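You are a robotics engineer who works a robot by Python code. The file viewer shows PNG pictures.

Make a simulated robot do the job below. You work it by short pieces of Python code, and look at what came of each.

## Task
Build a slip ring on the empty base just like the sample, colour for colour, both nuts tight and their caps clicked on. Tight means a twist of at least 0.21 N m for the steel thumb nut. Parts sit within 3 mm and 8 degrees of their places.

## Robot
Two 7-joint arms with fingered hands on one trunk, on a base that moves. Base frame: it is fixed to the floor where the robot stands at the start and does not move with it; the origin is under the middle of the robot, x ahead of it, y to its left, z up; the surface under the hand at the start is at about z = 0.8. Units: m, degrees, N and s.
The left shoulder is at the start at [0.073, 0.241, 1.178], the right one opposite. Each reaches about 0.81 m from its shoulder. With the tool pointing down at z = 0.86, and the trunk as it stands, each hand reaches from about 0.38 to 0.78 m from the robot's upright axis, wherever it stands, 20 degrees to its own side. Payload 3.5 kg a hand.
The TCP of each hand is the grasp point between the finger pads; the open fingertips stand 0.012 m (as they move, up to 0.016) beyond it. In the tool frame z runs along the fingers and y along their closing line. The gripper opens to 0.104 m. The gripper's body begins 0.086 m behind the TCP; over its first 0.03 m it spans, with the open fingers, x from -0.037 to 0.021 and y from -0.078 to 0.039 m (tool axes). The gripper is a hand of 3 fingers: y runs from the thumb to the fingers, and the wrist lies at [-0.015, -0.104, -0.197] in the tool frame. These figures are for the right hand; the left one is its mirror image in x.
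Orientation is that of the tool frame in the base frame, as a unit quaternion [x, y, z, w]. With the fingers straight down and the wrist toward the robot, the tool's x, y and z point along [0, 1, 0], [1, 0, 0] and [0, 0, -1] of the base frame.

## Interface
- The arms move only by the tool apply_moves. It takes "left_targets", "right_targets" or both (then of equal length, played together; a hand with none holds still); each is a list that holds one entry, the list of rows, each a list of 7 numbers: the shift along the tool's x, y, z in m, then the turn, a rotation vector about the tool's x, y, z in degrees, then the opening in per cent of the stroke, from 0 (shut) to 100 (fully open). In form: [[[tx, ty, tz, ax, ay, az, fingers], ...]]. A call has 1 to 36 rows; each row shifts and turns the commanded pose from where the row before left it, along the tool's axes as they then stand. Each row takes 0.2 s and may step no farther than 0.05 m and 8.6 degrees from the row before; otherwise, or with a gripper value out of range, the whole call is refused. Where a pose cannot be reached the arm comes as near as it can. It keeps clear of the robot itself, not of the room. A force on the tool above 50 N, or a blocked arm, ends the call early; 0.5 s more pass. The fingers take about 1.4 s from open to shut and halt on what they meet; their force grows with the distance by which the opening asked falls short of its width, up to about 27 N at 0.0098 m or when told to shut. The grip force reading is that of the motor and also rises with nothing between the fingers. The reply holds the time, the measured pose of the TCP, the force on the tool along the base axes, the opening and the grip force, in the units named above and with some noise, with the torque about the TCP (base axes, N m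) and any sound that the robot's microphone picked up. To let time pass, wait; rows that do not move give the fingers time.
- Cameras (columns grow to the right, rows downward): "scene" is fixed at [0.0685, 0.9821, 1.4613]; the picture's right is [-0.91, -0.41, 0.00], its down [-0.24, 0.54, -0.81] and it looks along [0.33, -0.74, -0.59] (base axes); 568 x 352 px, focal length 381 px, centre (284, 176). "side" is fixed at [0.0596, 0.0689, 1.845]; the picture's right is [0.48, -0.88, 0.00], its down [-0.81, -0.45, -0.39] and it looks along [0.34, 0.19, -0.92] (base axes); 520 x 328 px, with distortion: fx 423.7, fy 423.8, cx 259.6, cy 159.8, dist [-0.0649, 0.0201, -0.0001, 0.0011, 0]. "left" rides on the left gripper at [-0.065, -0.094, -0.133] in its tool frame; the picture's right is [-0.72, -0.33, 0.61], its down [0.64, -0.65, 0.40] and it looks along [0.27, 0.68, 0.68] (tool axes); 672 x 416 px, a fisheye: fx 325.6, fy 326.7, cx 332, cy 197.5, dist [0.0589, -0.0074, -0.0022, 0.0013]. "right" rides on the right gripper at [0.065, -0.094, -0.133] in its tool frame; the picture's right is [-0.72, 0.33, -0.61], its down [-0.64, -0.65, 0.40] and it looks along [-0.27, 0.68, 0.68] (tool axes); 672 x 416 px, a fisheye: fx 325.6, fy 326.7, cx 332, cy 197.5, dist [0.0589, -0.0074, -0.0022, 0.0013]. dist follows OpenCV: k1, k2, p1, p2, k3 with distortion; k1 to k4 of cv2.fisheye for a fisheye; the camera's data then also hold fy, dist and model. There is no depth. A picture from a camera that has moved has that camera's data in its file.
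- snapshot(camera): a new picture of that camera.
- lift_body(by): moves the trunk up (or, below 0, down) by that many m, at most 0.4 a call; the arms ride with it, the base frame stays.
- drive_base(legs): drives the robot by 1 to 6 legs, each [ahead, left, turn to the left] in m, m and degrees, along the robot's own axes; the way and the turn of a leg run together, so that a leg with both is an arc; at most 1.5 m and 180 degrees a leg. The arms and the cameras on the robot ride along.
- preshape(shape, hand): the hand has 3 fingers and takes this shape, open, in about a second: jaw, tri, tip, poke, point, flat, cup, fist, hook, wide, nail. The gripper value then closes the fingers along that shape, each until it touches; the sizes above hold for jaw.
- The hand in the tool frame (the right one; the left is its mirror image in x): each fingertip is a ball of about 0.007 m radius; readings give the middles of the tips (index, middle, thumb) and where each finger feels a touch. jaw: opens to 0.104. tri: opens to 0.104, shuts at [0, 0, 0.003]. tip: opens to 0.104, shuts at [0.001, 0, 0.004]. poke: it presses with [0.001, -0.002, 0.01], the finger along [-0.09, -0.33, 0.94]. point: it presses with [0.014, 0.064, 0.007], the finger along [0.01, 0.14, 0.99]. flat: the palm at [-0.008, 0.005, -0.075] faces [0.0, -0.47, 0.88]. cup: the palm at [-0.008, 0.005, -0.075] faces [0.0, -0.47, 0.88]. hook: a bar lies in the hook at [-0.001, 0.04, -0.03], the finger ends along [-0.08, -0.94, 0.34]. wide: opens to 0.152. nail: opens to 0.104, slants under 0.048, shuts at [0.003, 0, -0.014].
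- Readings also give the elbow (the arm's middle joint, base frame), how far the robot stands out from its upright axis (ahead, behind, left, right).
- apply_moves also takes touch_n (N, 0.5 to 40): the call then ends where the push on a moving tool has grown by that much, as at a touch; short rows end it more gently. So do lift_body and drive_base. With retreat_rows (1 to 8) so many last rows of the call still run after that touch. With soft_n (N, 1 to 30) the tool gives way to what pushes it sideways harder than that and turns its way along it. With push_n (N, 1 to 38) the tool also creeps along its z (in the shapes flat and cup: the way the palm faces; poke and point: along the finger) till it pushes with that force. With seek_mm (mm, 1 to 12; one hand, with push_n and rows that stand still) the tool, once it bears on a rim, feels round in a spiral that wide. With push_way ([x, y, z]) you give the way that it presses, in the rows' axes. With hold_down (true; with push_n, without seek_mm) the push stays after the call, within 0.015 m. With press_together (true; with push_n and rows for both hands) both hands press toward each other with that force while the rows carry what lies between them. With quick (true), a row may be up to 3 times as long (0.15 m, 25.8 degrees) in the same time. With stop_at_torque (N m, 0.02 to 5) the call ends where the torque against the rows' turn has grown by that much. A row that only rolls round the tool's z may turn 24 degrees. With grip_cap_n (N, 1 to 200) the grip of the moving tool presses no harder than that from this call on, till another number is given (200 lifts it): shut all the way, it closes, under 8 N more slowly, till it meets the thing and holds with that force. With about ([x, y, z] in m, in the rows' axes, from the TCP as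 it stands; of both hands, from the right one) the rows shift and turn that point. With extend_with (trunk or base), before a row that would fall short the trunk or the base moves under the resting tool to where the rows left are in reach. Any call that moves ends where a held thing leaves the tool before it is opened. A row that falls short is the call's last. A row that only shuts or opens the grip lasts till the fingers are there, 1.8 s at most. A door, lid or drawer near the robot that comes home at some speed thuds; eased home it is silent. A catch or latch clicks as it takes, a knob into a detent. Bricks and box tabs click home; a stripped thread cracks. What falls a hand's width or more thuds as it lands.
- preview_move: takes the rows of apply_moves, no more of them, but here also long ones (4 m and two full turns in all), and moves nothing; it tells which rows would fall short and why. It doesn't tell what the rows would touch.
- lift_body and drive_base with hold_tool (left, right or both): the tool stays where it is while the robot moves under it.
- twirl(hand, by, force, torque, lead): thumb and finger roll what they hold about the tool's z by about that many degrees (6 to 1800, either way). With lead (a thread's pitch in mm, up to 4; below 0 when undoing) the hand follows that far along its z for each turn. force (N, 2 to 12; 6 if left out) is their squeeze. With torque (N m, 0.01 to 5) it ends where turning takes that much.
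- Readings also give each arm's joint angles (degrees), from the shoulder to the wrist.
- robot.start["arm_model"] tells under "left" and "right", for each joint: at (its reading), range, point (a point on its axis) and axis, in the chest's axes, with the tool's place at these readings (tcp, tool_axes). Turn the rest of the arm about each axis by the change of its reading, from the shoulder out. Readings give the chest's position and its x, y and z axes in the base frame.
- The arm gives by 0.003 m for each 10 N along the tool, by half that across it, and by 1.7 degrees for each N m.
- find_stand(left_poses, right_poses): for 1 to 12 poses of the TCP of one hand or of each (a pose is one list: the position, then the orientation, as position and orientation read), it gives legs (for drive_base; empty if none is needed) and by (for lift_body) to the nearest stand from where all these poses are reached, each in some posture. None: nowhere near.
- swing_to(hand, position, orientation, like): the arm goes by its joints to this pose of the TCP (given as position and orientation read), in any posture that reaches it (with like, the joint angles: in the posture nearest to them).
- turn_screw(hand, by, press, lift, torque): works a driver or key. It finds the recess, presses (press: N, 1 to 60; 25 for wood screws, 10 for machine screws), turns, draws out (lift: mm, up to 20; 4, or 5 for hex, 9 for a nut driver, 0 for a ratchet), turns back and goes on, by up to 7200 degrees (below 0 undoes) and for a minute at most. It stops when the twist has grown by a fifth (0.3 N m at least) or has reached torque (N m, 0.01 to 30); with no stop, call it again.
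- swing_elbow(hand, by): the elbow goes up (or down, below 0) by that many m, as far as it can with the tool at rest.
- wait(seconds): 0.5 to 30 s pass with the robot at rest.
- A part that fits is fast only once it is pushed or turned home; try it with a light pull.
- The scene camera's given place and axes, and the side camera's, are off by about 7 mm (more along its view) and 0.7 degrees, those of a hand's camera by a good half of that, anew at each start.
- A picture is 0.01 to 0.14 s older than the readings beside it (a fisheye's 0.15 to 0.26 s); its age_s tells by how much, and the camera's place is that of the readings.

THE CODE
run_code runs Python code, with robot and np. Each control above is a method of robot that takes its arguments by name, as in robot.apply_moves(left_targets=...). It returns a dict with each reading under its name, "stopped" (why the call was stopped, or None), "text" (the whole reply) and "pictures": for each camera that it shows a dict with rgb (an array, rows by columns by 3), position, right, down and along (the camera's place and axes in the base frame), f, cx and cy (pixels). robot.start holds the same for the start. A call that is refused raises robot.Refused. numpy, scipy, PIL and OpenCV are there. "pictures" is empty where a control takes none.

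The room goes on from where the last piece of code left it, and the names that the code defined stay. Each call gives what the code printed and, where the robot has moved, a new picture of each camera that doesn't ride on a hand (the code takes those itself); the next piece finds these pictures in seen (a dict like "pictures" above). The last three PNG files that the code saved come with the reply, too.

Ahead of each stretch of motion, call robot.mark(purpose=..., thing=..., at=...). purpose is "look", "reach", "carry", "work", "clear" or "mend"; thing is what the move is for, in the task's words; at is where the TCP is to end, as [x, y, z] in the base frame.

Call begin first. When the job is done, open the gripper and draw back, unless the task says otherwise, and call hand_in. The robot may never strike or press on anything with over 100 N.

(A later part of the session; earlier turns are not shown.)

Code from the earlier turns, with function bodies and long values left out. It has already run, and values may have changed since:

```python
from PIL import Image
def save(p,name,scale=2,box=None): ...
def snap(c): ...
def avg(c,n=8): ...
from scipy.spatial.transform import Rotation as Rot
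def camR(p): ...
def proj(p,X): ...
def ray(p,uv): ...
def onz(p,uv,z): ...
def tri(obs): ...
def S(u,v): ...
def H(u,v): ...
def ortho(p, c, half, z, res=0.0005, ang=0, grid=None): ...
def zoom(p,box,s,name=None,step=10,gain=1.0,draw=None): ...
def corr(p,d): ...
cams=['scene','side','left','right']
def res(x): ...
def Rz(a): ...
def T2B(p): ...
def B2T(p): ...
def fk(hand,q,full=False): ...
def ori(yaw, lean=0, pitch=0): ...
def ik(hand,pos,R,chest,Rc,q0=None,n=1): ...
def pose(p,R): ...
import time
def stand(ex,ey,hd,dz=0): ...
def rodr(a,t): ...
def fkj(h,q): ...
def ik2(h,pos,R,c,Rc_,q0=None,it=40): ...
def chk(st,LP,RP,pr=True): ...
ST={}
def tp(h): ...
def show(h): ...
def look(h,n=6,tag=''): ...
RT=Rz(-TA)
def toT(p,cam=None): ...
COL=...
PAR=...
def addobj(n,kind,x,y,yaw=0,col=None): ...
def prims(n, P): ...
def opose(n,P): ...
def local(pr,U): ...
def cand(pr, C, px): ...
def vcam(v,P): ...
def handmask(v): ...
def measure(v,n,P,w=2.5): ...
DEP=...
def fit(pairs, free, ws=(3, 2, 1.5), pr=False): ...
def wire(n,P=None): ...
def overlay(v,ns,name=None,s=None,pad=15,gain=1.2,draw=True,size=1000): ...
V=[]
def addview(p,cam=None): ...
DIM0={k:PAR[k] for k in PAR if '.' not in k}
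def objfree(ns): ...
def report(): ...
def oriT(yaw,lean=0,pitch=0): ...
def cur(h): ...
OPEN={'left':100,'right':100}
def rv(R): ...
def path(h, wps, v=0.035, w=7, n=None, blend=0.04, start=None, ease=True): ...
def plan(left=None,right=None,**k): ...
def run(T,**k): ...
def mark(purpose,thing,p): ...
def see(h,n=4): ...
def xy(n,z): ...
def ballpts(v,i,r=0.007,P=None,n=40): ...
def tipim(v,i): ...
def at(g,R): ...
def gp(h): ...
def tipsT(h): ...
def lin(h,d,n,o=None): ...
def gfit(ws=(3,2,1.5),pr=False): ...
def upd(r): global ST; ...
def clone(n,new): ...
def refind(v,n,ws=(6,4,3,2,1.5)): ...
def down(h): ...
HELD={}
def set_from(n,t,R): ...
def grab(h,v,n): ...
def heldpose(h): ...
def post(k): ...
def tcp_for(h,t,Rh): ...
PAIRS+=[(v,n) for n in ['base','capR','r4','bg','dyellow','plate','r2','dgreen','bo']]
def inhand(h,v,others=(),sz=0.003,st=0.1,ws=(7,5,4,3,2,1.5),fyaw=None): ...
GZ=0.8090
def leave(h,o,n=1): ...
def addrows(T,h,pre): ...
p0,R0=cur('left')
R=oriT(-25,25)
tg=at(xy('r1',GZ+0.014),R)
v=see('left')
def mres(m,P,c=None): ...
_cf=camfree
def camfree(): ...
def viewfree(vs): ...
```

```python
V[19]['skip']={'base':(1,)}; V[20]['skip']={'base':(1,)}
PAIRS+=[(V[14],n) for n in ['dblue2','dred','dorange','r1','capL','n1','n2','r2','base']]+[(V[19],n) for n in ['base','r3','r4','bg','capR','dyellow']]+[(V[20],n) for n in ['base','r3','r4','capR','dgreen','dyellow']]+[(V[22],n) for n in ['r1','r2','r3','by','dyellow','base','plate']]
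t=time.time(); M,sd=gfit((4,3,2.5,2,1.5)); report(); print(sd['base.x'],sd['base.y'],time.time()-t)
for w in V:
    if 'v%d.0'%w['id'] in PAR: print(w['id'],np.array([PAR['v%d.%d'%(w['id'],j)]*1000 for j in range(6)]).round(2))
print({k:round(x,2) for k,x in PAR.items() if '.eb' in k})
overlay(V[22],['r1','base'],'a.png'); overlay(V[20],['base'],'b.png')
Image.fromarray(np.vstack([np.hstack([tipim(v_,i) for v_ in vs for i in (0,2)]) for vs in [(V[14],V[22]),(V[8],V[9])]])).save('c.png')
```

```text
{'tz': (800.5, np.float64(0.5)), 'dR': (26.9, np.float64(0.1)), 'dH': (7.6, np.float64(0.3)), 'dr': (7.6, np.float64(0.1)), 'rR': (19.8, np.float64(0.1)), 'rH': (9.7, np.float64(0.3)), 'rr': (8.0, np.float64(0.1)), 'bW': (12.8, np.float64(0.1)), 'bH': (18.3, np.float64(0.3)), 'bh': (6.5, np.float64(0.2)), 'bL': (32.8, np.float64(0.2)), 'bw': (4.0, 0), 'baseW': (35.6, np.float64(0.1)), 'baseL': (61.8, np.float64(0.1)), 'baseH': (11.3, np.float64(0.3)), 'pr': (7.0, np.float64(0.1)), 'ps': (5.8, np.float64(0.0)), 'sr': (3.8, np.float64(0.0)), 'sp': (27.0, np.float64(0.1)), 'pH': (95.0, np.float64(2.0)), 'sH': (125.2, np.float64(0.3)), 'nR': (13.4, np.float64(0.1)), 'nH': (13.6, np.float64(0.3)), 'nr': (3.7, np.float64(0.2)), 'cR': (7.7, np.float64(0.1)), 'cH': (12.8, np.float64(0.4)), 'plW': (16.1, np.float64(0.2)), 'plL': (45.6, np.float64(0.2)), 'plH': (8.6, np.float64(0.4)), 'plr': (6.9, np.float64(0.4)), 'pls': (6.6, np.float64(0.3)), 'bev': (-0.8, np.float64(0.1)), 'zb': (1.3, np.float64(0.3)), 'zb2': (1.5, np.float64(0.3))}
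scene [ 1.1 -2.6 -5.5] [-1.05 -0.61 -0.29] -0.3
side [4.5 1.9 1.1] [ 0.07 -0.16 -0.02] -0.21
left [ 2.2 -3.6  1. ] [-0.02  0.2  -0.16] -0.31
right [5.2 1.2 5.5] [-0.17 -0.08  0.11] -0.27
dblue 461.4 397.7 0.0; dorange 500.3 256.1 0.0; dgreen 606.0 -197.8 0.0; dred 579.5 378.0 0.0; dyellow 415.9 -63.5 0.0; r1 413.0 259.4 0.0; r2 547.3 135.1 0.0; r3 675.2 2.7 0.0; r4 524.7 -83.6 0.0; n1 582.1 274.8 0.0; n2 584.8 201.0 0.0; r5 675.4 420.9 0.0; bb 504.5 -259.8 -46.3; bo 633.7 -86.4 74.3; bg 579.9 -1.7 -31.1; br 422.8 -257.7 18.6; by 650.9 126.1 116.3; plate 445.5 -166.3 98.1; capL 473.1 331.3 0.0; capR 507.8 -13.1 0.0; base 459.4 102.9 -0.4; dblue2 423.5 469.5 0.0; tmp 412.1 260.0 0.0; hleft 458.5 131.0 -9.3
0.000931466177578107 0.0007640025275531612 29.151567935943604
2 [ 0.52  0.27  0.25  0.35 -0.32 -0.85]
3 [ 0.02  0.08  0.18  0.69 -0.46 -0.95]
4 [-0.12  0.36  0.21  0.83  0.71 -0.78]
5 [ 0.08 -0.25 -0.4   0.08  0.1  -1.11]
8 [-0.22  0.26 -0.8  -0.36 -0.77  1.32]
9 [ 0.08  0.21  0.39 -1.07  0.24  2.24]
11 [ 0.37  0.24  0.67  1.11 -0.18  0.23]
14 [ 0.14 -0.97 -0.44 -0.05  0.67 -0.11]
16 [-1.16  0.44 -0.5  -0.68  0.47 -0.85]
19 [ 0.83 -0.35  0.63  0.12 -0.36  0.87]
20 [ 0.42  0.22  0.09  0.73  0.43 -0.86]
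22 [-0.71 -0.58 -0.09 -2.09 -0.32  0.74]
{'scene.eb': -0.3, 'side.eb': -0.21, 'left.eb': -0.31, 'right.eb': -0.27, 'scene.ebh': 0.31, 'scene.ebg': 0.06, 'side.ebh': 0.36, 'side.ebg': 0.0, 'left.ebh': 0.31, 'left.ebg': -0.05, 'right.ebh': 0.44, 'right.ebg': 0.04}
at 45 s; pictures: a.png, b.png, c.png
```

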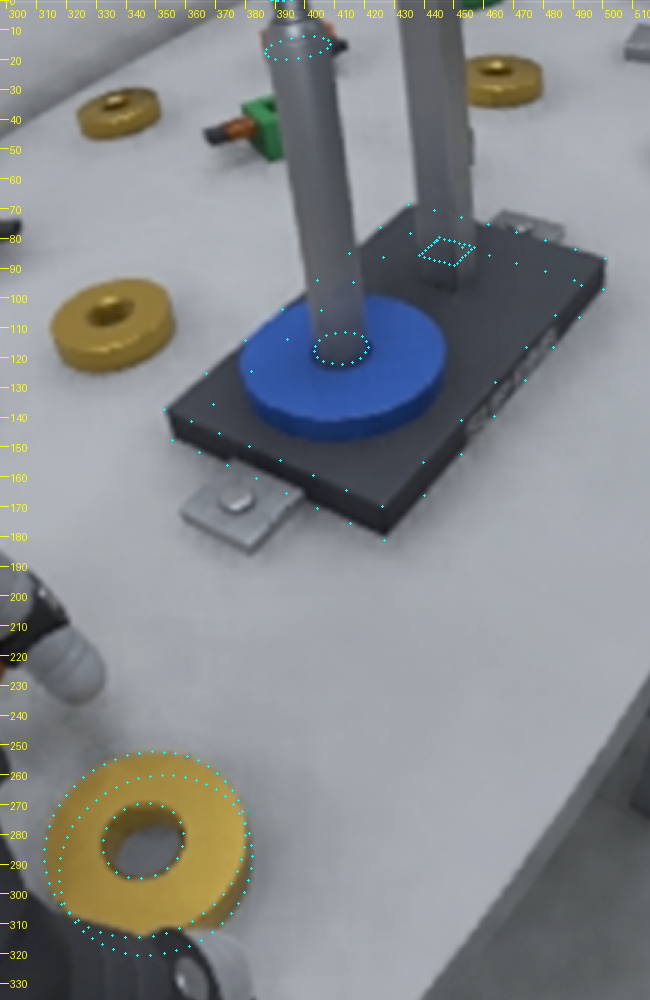

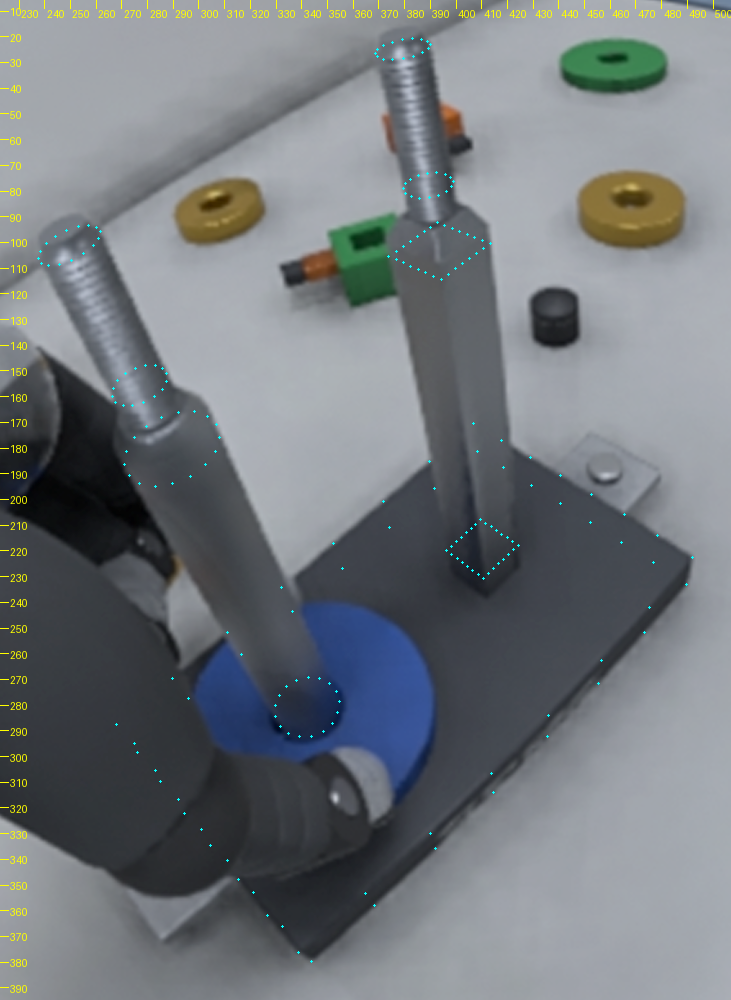

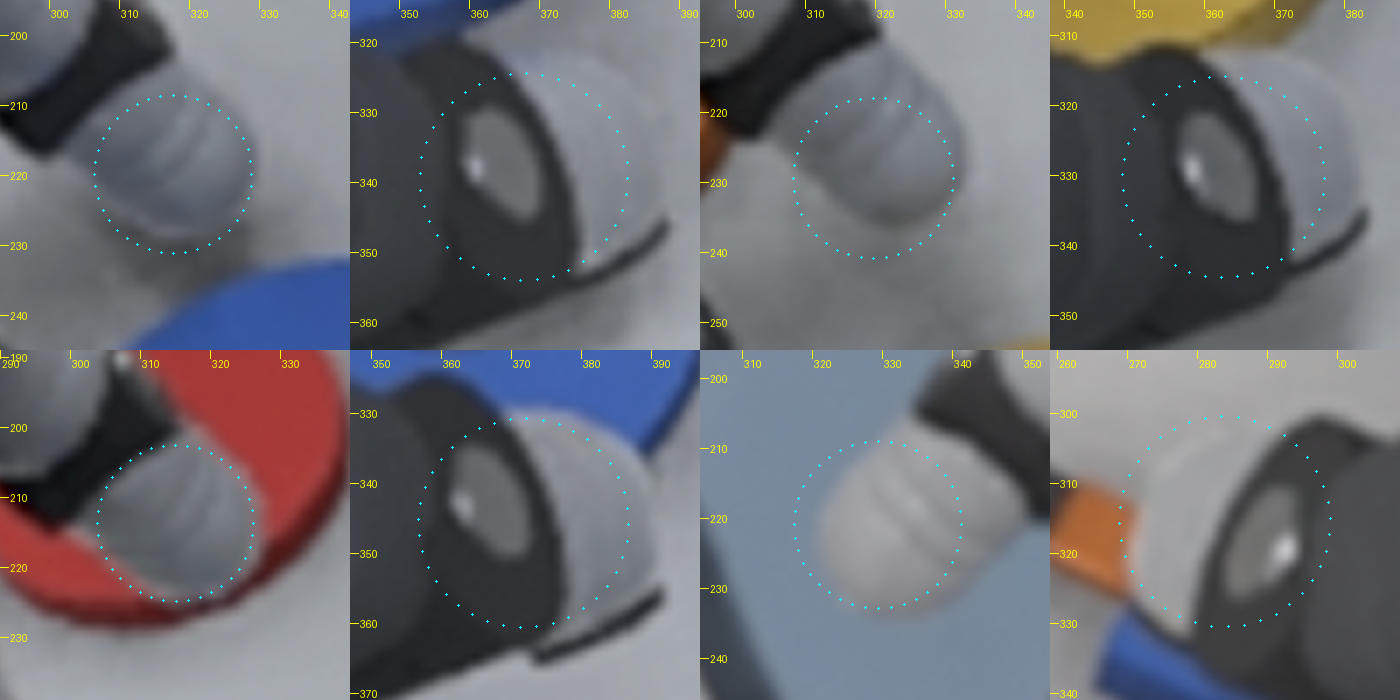

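```python
src3='''
STATIC=['base','dorange','dgreen','dred','dyellow','r2','r3','r4','r5','n1','n2','bb','bo','bg','br','by','plate','capL','capR']
def locate(v,excl=(),ws=(4,3,2,1.5),apply=True):
    h=v['cam']; ns=[n for n in STATIC if n not in excl]
    c=vcam(v,PAR); ok=[]
    for n in ns:
        X=xy(n,0.81); u=proj(c,X)
        if 15<u[0]<657 and 10<u[1]<406 and (X-c['position'])@c['along']>0.03 and np.linalg.norm(X-c['position'])<0.5: ok.append(n)
    M,sd=fit([(v,n) for n in ok],viewfree([v]),ws)
    bad=[m['n'] for m in M if np.median(abs(mres(m,PAR)))>0.6]
    if bad: M,sd=fit([(v,n) for n in ok if n not in bad],viewfree([v]),ws[-2:])
    v['used']=[m['n'] for m in M]
    c1=vcam(v,PAR); c0=corr(v,np.array([PAR[h+'.%d'%i] for i in range(6)])); Q=camR(c1).T@camR(c0)
    p=c1['position']+Q@(v['tcpT']-c0['position']); R=Q@v['RT']; v['pfix'],v['Rfix']=p,R
    print('view',v['id'],'used',v['used'],'bad',bad,'dTCP mm',((p-v['tcpT'])*1000).round(1))
    if apply: ST[h+'_position']=list(RT.T@p); ST[h+'_orientation']=list(Rot.from_matrix(RT.T@R).as_quat())
def grab(h,v,n):
    refind(v,n); t,R=opose('tmp',PAR); p,Rh=cur(h); clone('tmp','h'+h)
    HELD[h]=(Rh.T@(t-p),Rh.T@R); print('in hand',HELD[h][0])
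    if n in STATIC: STATIC.remove(n)
def touches(h): print('touch',ST.get(h+'_touch'),'tips',ST[h+'_fingertips'])
def pick(h,n,R,gz,cap,push=None,off=(0,0.001),o=None,cxy=None):
    g=np.r_[(xy(n,0)[:2] if cxy is None else cxy)+off,gz]; tg=at(g,R); p0=cur(h)[0]
    print('shift',((tg-p0)*1000).round(1))
    rows=path(h,[(np.r_[tg[:2],p0[2]-0.4*(p0[2]-tg[2])],R,o),(tg,R,o)],v=0.006,blend=0.003)[0]
    if push:
        run({h+'_targets':[rows]}); run({h+'_targets':[[[0]*6+[OPEN[h]],[0]*7]]},push_n=push,push_way=down(h),grip_cap_n=cap)
    else: run({h+'_targets':[rows+[[0]*6+[rows[-1][6]],[0]*7]]},grip_cap_n=cap)
    touches(h); v=see(h); locate(v,[n]); print('G',gp(h)); grab(h,v,n); return v
'''
open('lib3.py','w').write(src3); exec(src3)
locate(v); R=oriT(-25,25); mark('reach','brass ring',at(xy('r1',0.8085),R))
v=pick('left','r1',R,0.8088,8)
overlay(v,['hleft'],'a.png',pad=40)
```

```text
view 22 used ['base', 'dyellow', 'r2', 'r3', 'r4', 'n2', 'bg', 'by', 'capR'] bad [] dTCP mm [ 0.7 -0.2  0.8]
shift [ -2.4   0.4 -12.3]
left T [0.4129 0.2615 0.8149] F [ 0.3677 -0.1576  0.9   ] M [ 0.0355  0.0066 -0.03  ] open 0.0332 grip 7.7 q [ 12.  43. -31. 112.  55. -50.  15.] stopped None
["left joints allow a turn about the tool's z of: [180.0, -90.0]"]
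touch [[-0.0003, 0.0181, 0.0047], None, [0.0, -0.0211, 0.0054]] tips [[0.0002, 0.0221, 0.0046], [0.0091, -0.0037, -0.0533], [-0.0002, -0.0263, 0.0032]]
view 23 used ['base', 'dyellow', 'r2', 'r3', 'r4', 'n2', 'bg', 'by', 'capR'] bad [] dTCP mm [-0.9 -1.1 -0.2]
G [0.4112 0.2587 0.8106]
r1 seen at [0.4097 0.2612] shift mm [-3.3  1.8] yaw 0.0 n 63 res 0.36
in hand [ 0.0057 -0.0024  0.0129]
at 48 s; pictures: scene, side, a.png
```

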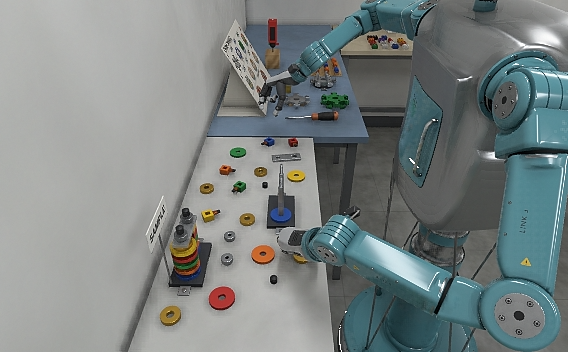

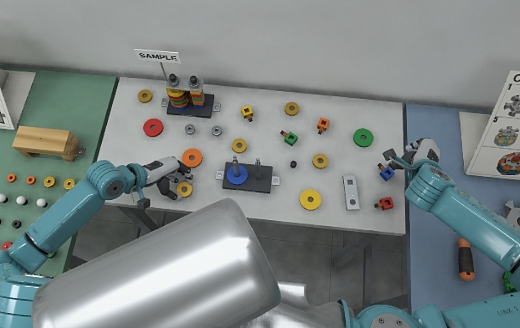

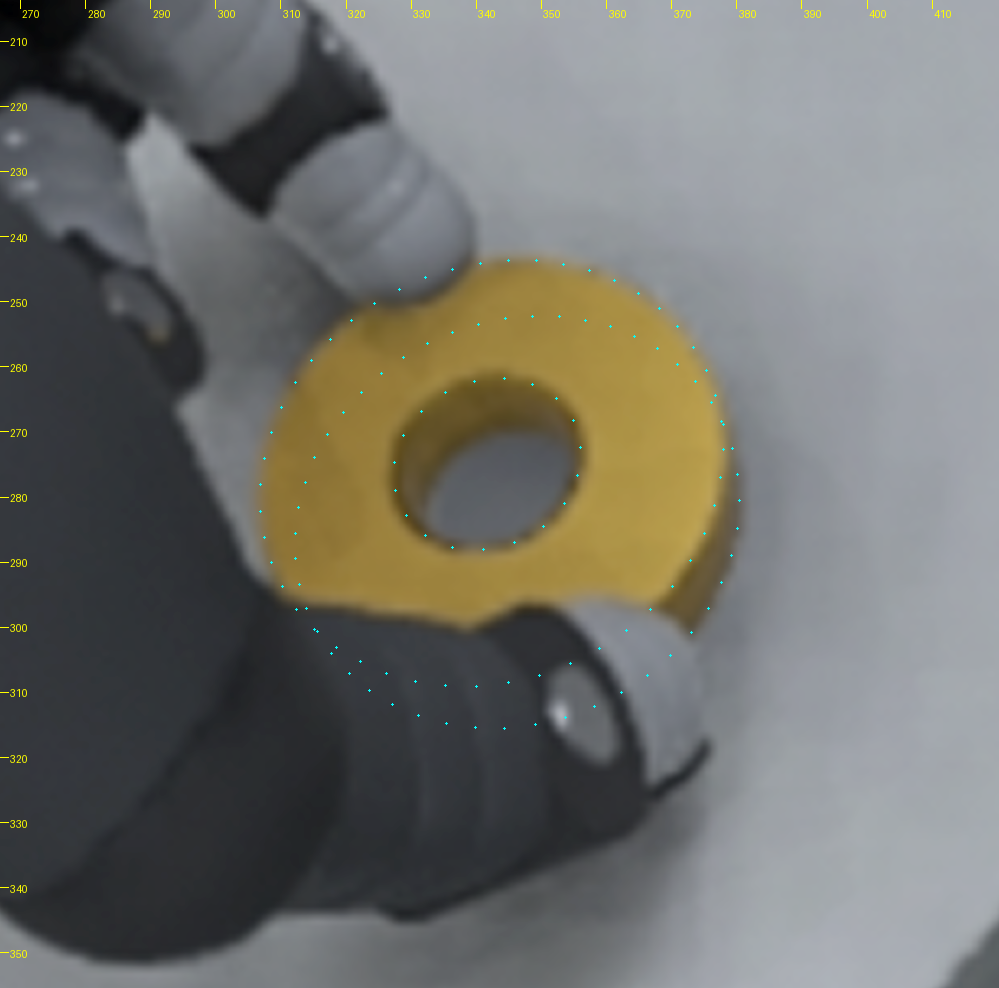

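```python
mark('reach','brass ring',cur('left')[0]+[0.0006,0.0014,-0.002])
rows=[[0]*6+[45]]+lin('left',[0.0006,0.0014,-0.0015],1,45)+[[0]*6+[45],[0]*7]
run({'left_targets':[rows]},push_n=2,push_way=down('left'),grip_cap_n=8)
touches('left'); v=see('left'); locate(v); print(gp('left')); grab('left',v,'r1'); overlay(v,['hleft'],'a.png',pad=40)
```

```text
left T [0.4138 0.2635 0.8121] F [0.4071 0.6959 2.9   ] M [0.0381 0.1142 0.02  ] open 0.0312 grip 7.7 q [ 12.  43. -31. 111.  55. -49.  15.] stopped None
["left joints allow a turn about the tool's z of: [180.0, -90.0]"]
touch [[-0.0002, 0.0164, 0.0044], None, [0.0024, -0.0265, 0.0075]] tips [[-0.0004, 0.0225, 0.0045], [0.0089, -0.0043, -0.0464], [-0.0007, -0.0281, 0.003]]
view 24 used ['base', 'dyellow', 'r2', 'r3', 'r4', 'n2', 'bg', 'by', 'capR'] bad [] dTCP mm [-0.8 -0.3 -0.7]
[0.4122 0.2615 0.8073]
r1 seen at [0.4096 0.261 ] shift mm [-3.4  1.6] yaw 0.0 n 64 res 0.33
in hand [ 0.0015 -0.0022  0.0113]
at 51 s; pictures: scene, side, a.png
```

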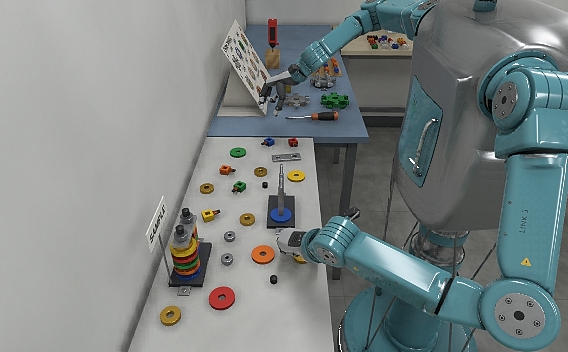

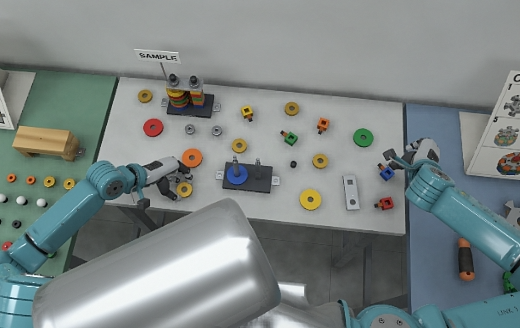

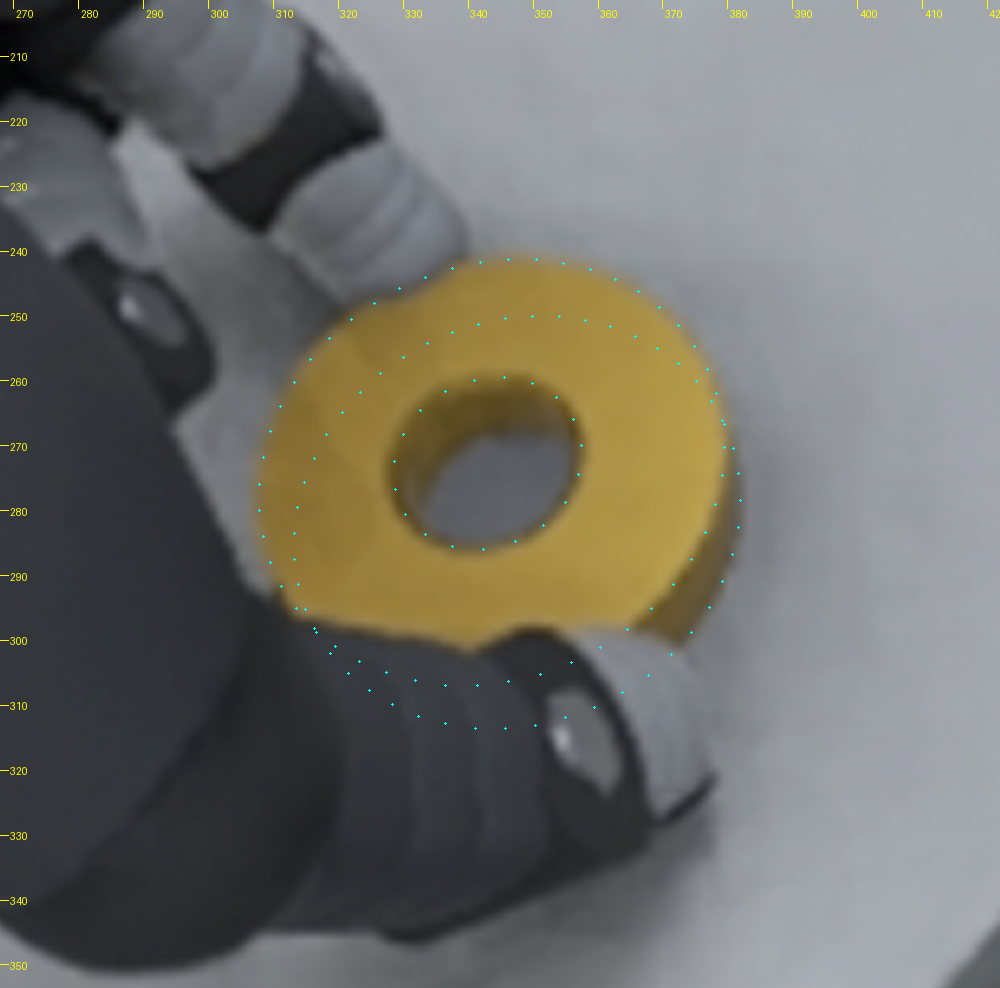

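```python
def carry(h,thing,k,R,z=0.947,via=None,v=0.03,up=0.075,side=0.06):
    p0,R0=cur(h); tgt=tcp_for(h,[*post(k),z],R); d=(p0-tgt)[:2]; d=d/np.linalg.norm(d)
    mark('carry',thing,tgt)
    wps=[(p0+[0,0,up],None,0)]+(via or [])+[(tgt+np.r_[d*side,0.014],R,0),(tgt,R,0)]
    T=plan(**{h:wps},v=v); return T
def hover(h,k,name='a.png',fixed=True,**kw):
    touches(h); v=see(h); v['skip']={'base':(1,3) if k=='R' else (2,4)}; locate(v)
    t,R=inhand(h,v,**kw); d=post(k)-t[:2]; print('post - part mm',(d*1000).round(1))
    overlay(v,['h'+h,'base'],name,pad=20); return v,d,t
R=oriT(-20,25)
run(carry('left','brass ring','R',R))
v,d,t=hover('left','R',sz=0.002)
```

```text
left T [0.4646 0.1316 0.9565] F [-0.5252  0.5515 -0.8   ] M [ 0.0525  0.021  -0.03  ] open 0.0312 grip 8.0 q [ 39.  23. -40. 117.  40. -79.  44.] stopped None
["left joints allow a turn about the tool's z of: [200.0, -50.0]"]
touch [[0.0004, 0.0171, 0.0039], None, [-0.0005, -0.0214, 0.0048]] tips [[-0.0005, 0.0225, 0.0044], [0.0079, -0.0025, -0.0581], [0.0, -0.027, 0.0028]]
view 25 used ['base', 'dorange', 'dred', 'dyellow', 'r3', 'r4', 'n1', 'bo', 'bg', 'plate', 'capR'] bad [] dTCP mm [-0.6  1.2 -0.1]
held [0.4593 0.1312 0.9452] tilt/yaw [-0.1  0.2  4.7] sd [0.7, 0.3, 1.1, 21.4, 23.0] [(65, 0.18)]
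post - part mm [ 0.3 -1.3]
at 53 s; pictures: scene, side, a.png
```

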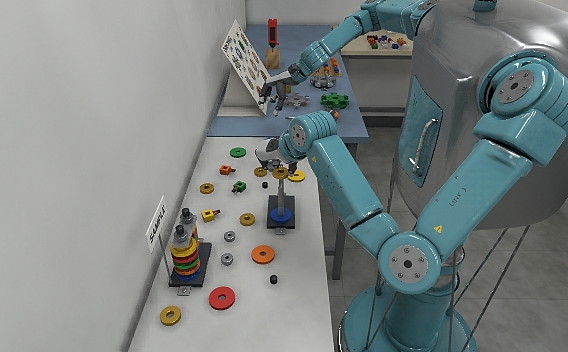

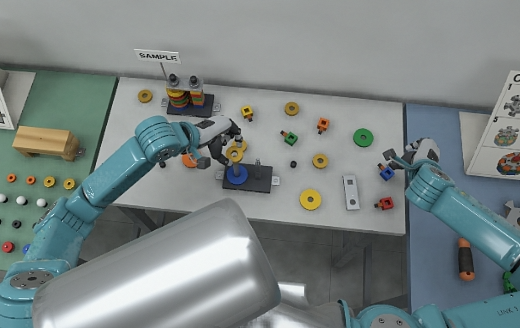

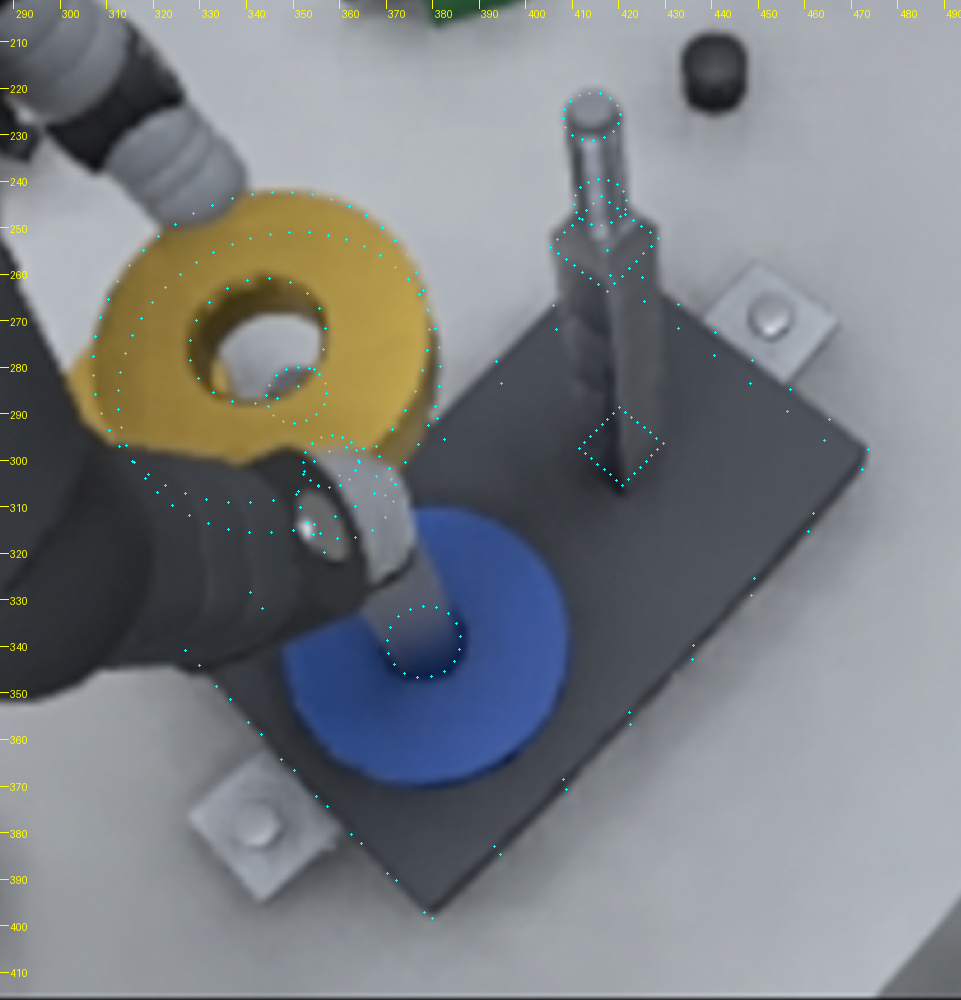

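```python
BZ=0.8122
def lower(h,thing,d,dz,tn=3.0,R=None,slow=0.007,over=0.003):
    p0,R0=cur(h); mark('carry',thing,p0+np.r_[d,-dz])
    R=R0 if R is None else R
    p1=p0+np.r_[d,-0.003]+R0@HELD[h][0]-R@HELD[h][0]
    rows=path(h,[(p1,R,None)],n=max(1,int(np.ceil(np.degrees(np.linalg.norm(rv(R0.T@R)))/3))),ease=False)[0]
    L=dz-0.003-slow; n=int(np.ceil(L/0.005)); s=R.T@np.array([0,0,-1.])
    rows+=[[*map(float,s*L/n),0,0,0,OPEN[h]]]*n; m=int(round((slow+over)/0.0015)); rows+=[[*map(float,s*(slow+over)/m),0,0,0,OPEN[h]]]*m
    run({h+'_targets':[rows]},touch_n=tn); touches(h); print('part at',heldpose(h)[0])
lower('left','brass ring',d,t[2]-(BZ+0.008))
v=see('left'); v['skip']={'base':(1,)}; locate(v); inhand('left',v,sz=0.002); overlay(v,['hleft','base'],'a.png',pad=20)
```

```text
left T [0.4643 0.1307 0.8601] F [ 0.801   3.1382 -0.7   ] M [ 0.0328 -0.0249  0.    ] open 0.0315 grip 8.2 q [ 30.  23. -44. 108.  34. -64.  37.] stopped stopped in row 22 (left hand): the force on the tool changed by as much as was asked; the commanded pose now lies on the row's line, as far along as the tool got
["left joints allow a turn about the tool's z of: [180.0, -70.0]", "stopped in row 22 (left hand): the force on the tool changed by as much as was asked; the commanded pose now lies on the row's line, as far along as the tool got"]
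touch [[-0.0002, 0.017, 0.0044], None, [0.0, -0.0224, 0.0045]] tips [[-0.0005, 0.0225, 0.0044], [0.0079, -0.0025, -0.0581], [0.0, -0.027, 0.0028]]
part at [0.4596 0.129  0.849 ]
view 26 used ['base', 'dorange', 'dgreen', 'dyellow', 'r2', 'r3', 'r4', 'bb', 'bo', 'bg', 'br', 'plate', 'capR'] bad [] dTCP mm [ 0.3 -1.2  0.2]
held [0.4584 0.1299 0.8492] tilt/yaw [ 0.4 -1.2  4.7] sd [0.7, 0.3, 1.0, 21.8, 24.7] [(51, 0.16)]
at 58 s; pictures: scene, side, a.png
```

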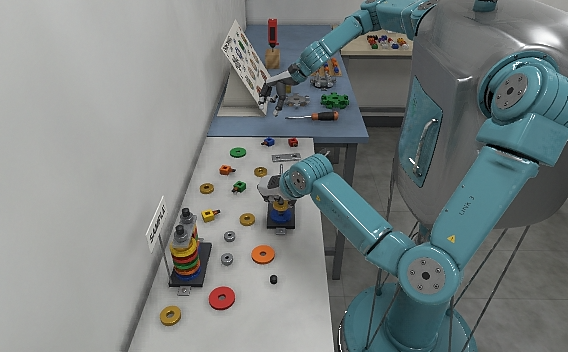

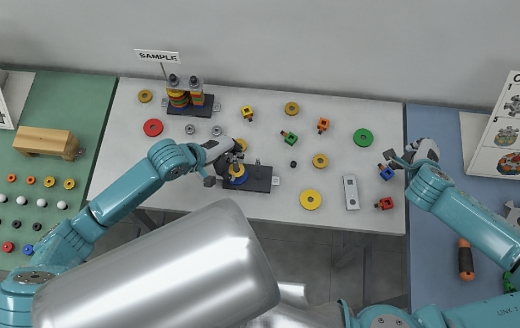

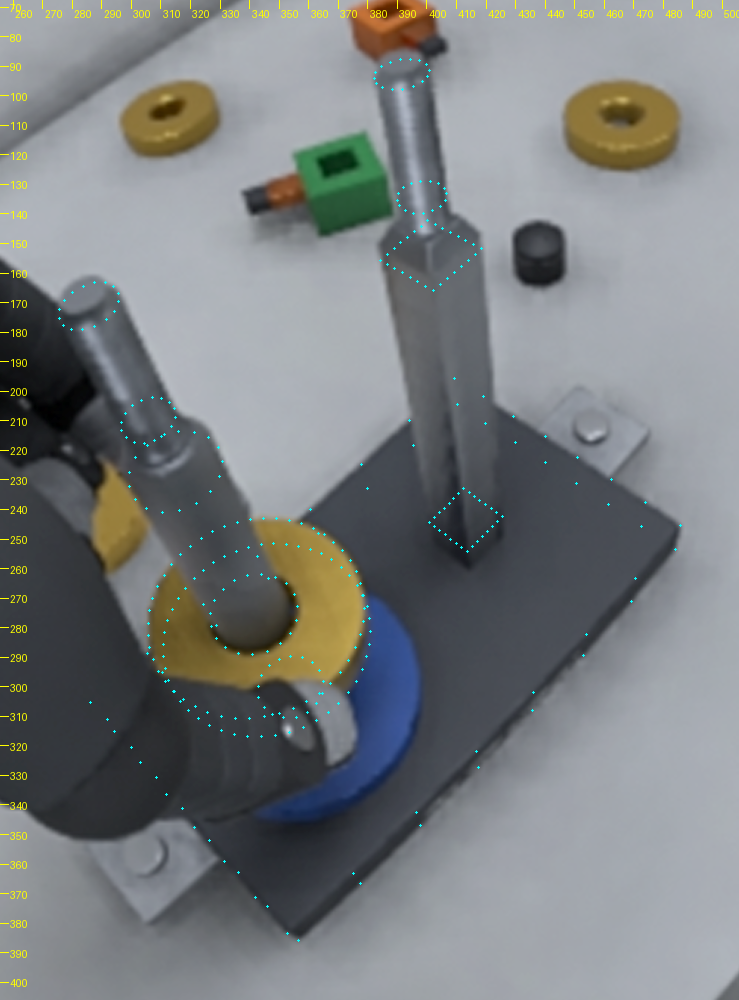

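```python
lower('left','brass ring',np.array([0.0003,0.0014]),0.849-(BZ+0.008),tn=4)
```

```text
left T [0.4642 0.1322 0.8328] F [ 0.0131 -0.2232  1.7   ] M [-0.0171 -0.0144 -0.01  ] open 0.0323 grip 8.2 q [ 28.  23. -44. 104.  34. -59.  35.] stopped stopped in row 12 (left hand): the force on the tool changed by as much as was asked; the commanded pose now lies on the row's line, as far along as the tool got
["left joints allow a turn about the tool's z of: [140.0, -80.0]", "stopped in row 12 (left hand): the force on the tool changed by as much as was asked; the commanded pose now lies on the row's line, as far along as the tool got"]
touch [[-0.0001, 0.017, 0.0036], None, [-0.001, -0.0214, 0.0039]] tips [[-0.0005, 0.0225, 0.0044], [0.0079, -0.0025, -0.0581], [-0.0013, -0.0269, 0.0026]]
part at [0.4581 0.1327 0.8217]
at 61 s; pictures: scene, side
```

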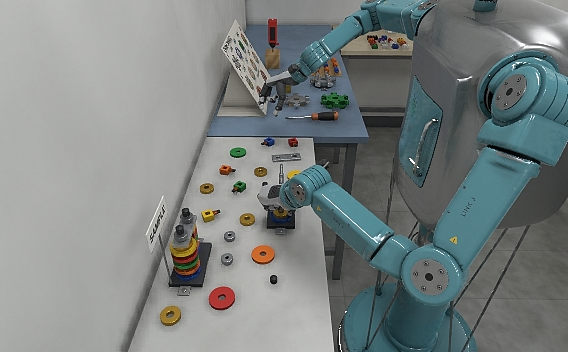

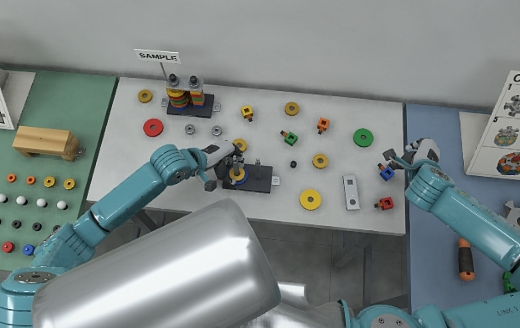

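```python
def release(h,thing,o):
    mark('clear',thing,cur(h)[0]); run({h+'_targets':[leave(h,o)]})
release('left','brass ring',50)
p0,R0=cur('left'); R=oriT(-20,25); tg=at(xy('dorange',GZ+0.016),R)
mark('reach','orange disc',tg)
run(plan(left=[(p0+[0,0.012,0.028],None,56),(tg+[-0.005,-0.015,0.028],R,65),(tg,R,66)],v=0.028,blend=0.025))
R=oriT(np.degrees(PAR['bb.yaw']),-25); tg=at(xy('bb',0.832),R)
mark('reach','blue brush block',tg)
run(plan(right=[(tg,R,42)],v=0.022))
v=see('right'); locate(v,['bb']); refind(v,'bb'); print(gp('right')); touches('right')
overlay(v,['tmp'],'a.png',pad=60)
vl=see('left'); locate(vl); zoom(vl,(300,0,672,300),3.5,'b.png')
```

```text
left T [0.4643 0.1322 0.8326] F [0.1313 0.8141 0.3   ] M [ 0.0144 -0.0171  0.02  ] open 0.051 grip 0.1 q [ 28.  23. -44. 104.  34. -59.  35.] stopped None
["left joints allow a turn about the tool's z of: [140.0, -80.0]"]
left T [0.4999 0.2576 0.8262] F [-0.2101 -0.2363  0.    ] M [-0.0249 -0.0328  0.01  ] open 0.0702 grip 0.1 q [ 28.  37. -37.  98.  56. -52.  18.] stopped None
["left joints allow a turn about the tool's z of: [100.0, -170.0]"]
right T [ 0.5041 -0.2606  0.835 ] F [-0.5646  0.4596  0.2   ] M [ 0.0249 -0.0433 -0.01  ] open 0.0435 grip 0.0 q [ 58.  71. -90. 111.  12. -52. 131.] stopped None
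["right joints allow a turn about the tool's z of: [100.0, -50.0]"]
view 27 used ['dgreen', 'bo'] bad [] dTCP mm [ 0.8 -1.   1.5]
bb seen at [ 0.5042 -0.259 ] shift mm [-0.2  0.8] yaw -47.0 n 69 res 0.16
[ 0.5064 -0.2603  0.8324]
touch None tips [[-0.0001, 0.0294, 0.0044], [-0.0096, -0.0044, -0.0466], [-0.0004, -0.0302, 0.003]]
view 28 used ['base', 'dorange', 'dred', 'dyellow', 'r2', 'r3', 'n2', 'bo', 'bg', 'by', 'plate', 'capL'] bad [] dTCP mm [ 0.5 -0.6 -0.1]
at 66 s; pictures: scene, side, a.png, b.png
```

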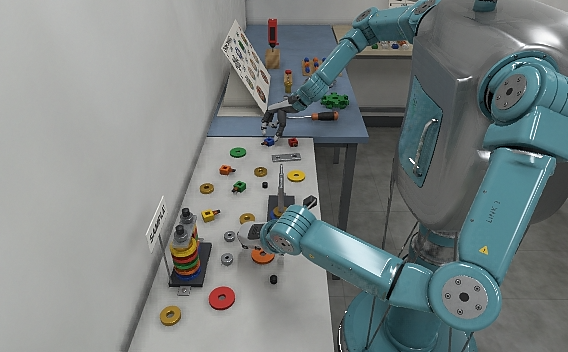

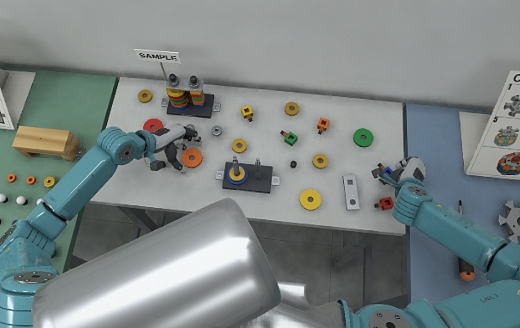

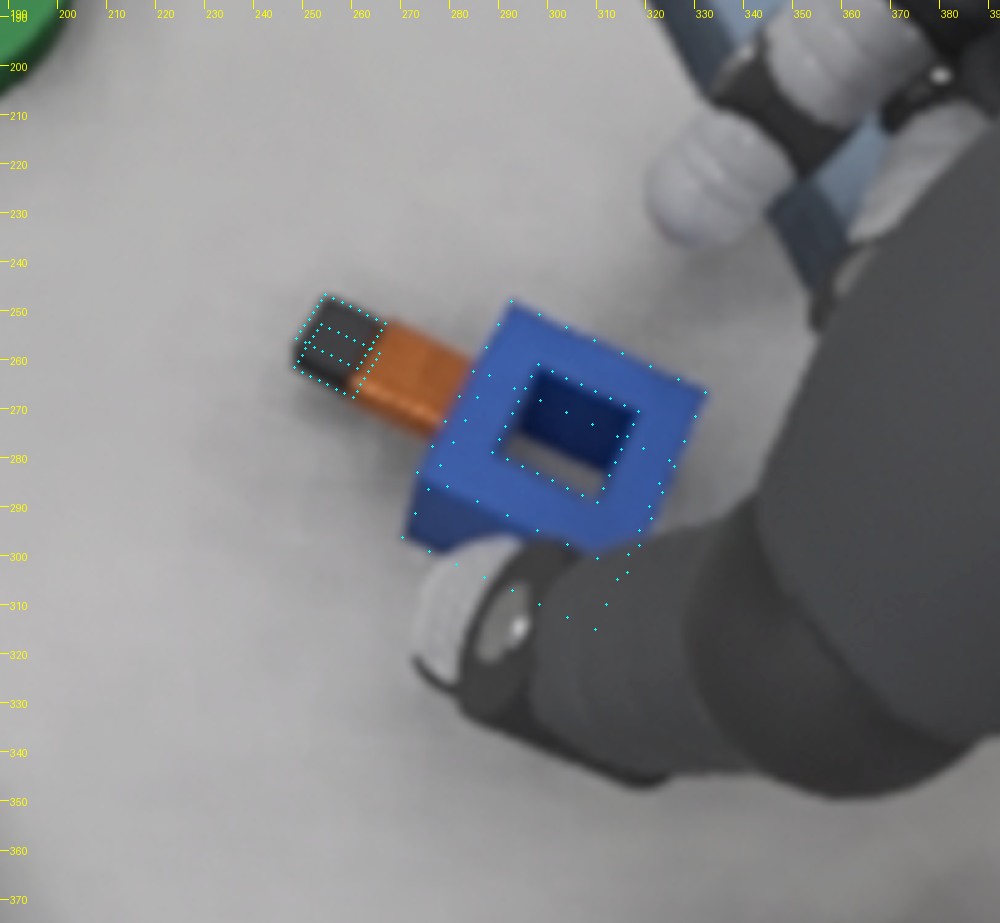

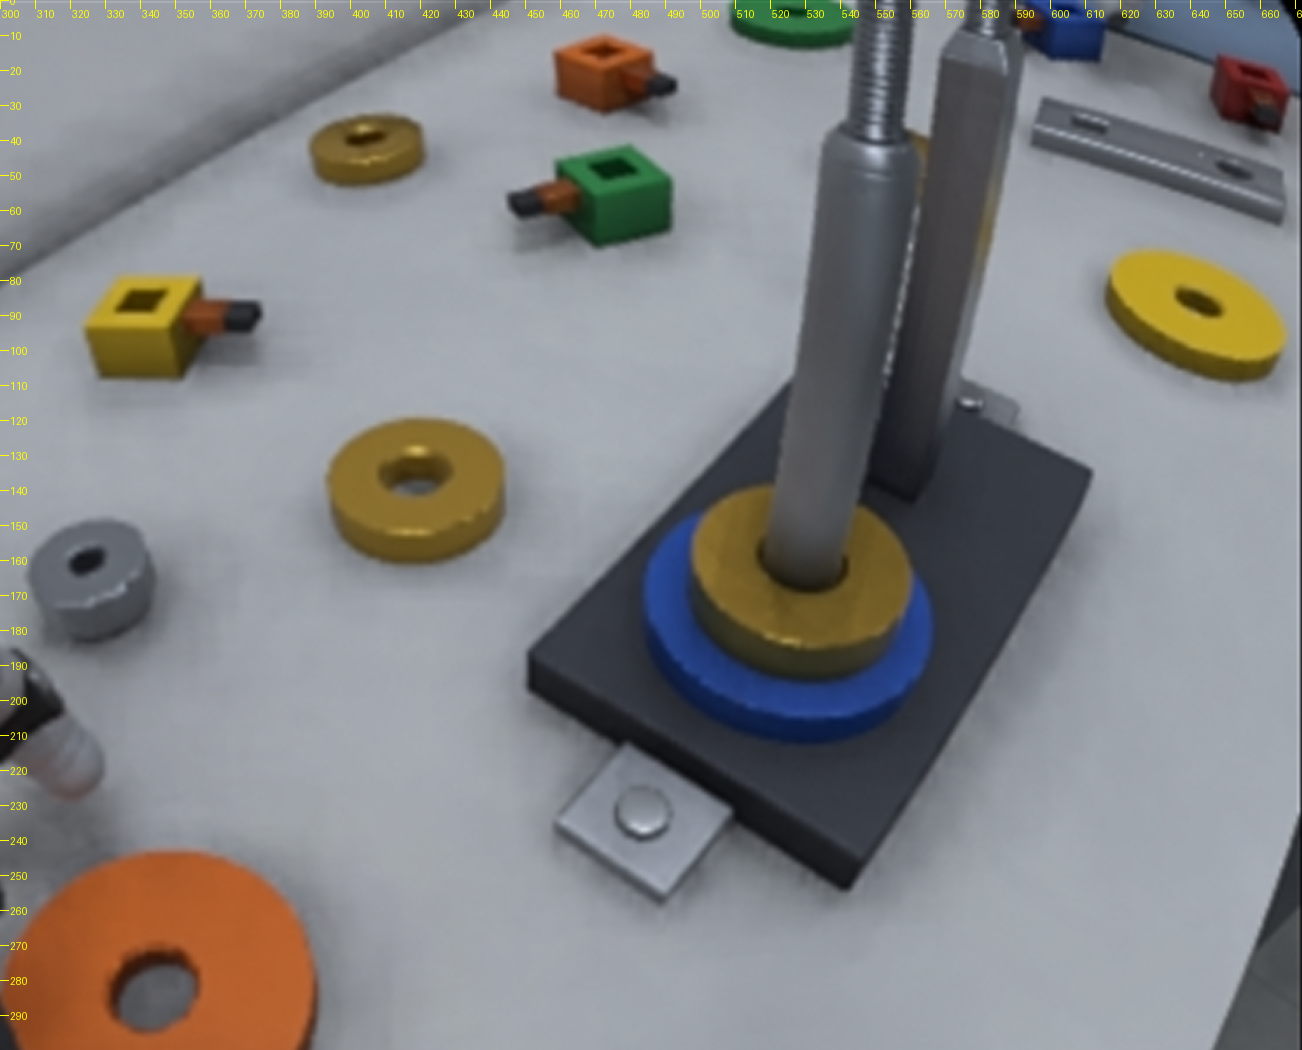

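```python
def offs(R,ox=0.0,oy=0.0015):
    x=R[:2,0]/np.linalg.norm(R[:2,0]); y=R[:2,1]/np.linalg.norm(R[:2,1]); return ox*x+oy*y
R=oriT(-46.8,-25); c=xy('tmp',0)[:2]; mark('reach','blue brush block',at([*c,0.8118],R))
v=pick('right','bb',R,0.8118,10,off=offs(R,0.0015),cxy=c)
overlay(v,['hright'],'a.png',pad=40)
R=oriT(0,-25); R=Rz(-0.4-np.degrees(Rot.from_matrix(R@HELD['right'][1]).as_euler('XYZ')[2]))@R
T=carry('right','blue brush block','S',R); print(robot.preview_move(**T)['text'])
```

```text
shift [  0.    1.2 -20.6]
right T [ 0.5049 -0.2596  0.8152] F [-0.0919  0.0394  0.1   ] M [-0.0223 -0.0013  0.    ] open 0.0212 grip 9.8 q [ 56.  69. -90. 107.   9. -51. 134.] stopped None
["right joints allow a turn about the tool's z of: [110.0, -50.0]"]
touch [[0.0005, 0.0132, 0.0043], None, [0.0004, -0.0129, 0.0023]] tips [[-0.0001, 0.0165, 0.0044], [-0.0092, -0.004, -0.0519], [-0.0006, -0.0189, 0.0032]]
view 29 used ['dgreen'] bad [] dTCP mm [ 0.3 -1.2  0.6]
G [ 0.5065 -0.2595  0.8117]
bb seen at [ 0.504  -0.2601] shift mm [-0.4 -0.2] yaw -45.9 n 59 res 0.24
in hand [-0.0067 -0.0013  0.0137]
every row is in reach
right fingertips at the last pose, as now bent (base frame): [[0.406, 0.26, 0.959], [0.399, 0.222, 1.007], [0.373, 0.246, 0.96]]
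at 69 s; pictures: scene, side, a.png
```

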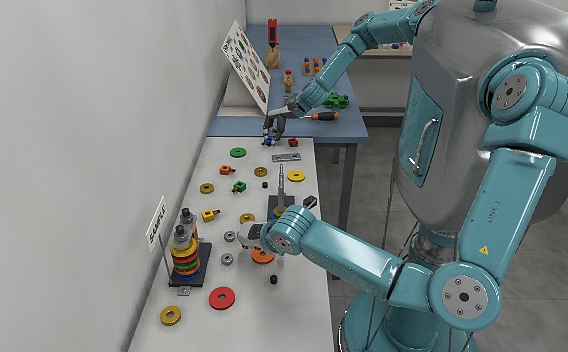

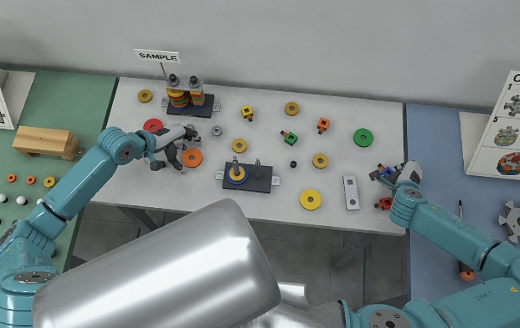

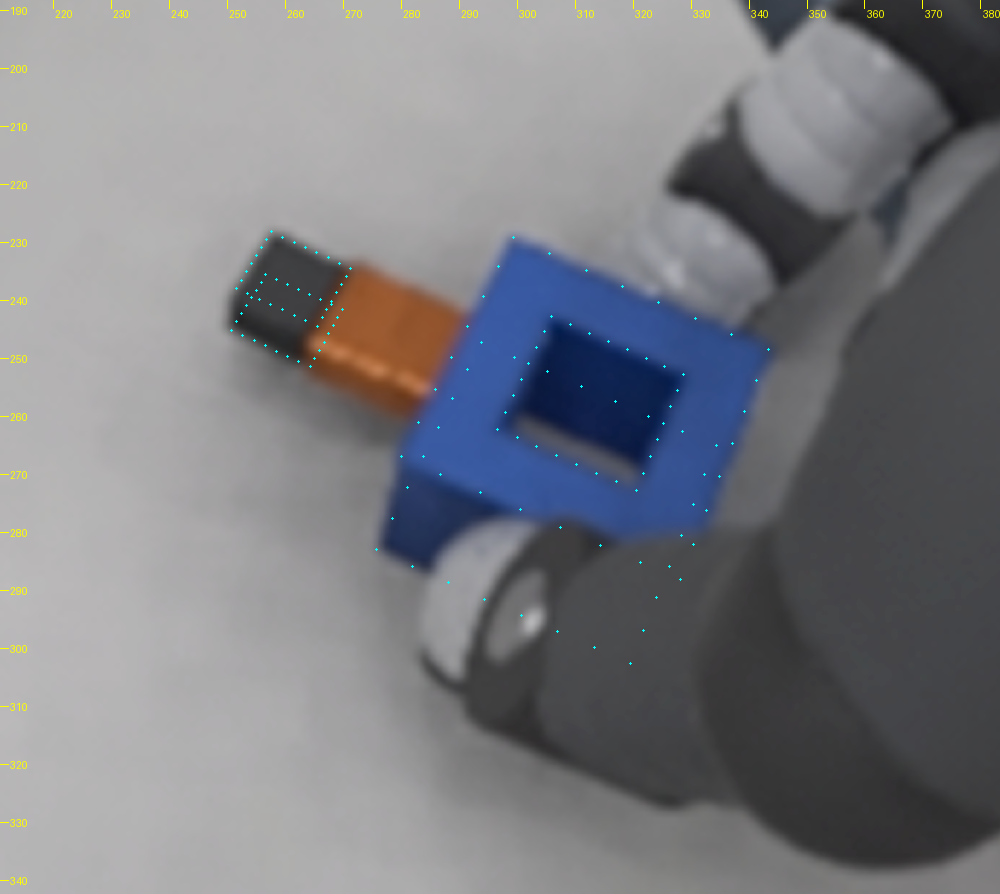

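```python
run(T)
v,d,t=hover('right','S',sz=0.0015)
vsd=addview(avg('side',4),'side'); overlay(vsd,['hright','base'],'b.png')
```

```text
right T [0.4593 0.078  0.9623] F [ 0.197 -0.302 -0.8  ] M [-0.0131 -0.0053  0.02  ] open 0.0201 grip 10.5 q [ 78.  39. -90. 127.  32. -69. 106.] stopped None
["right joints allow a turn about the tool's z of: [90.0, -360.0]"]
touch [[0.0002, 0.012, 0.0039], None, [-0.0011, -0.0136, 0.0034]] tips [[-0.0001, 0.0165, 0.0044], [-0.0095, -0.0011, -0.0582], [-0.0006, -0.0189, 0.0032]]
view 30 used ['base', 'dorange', 'r2', 'r4', 'n1', 'n2', 'by'] bad ['dred', 'capL'] dTCP mm [ 0.4 -3.3  0.2]
held [0.4584 0.0755 0.949 ] tilt/yaw [ 0.6 -0.9 -0.1] sd [0.5, 0.3, 0.6, 17.3, 21.0, 10.1] [(64, 0.13)]
post - part mm [0.8 0.4]
at 73 s; pictures: scene, side, a.png, b.png
```

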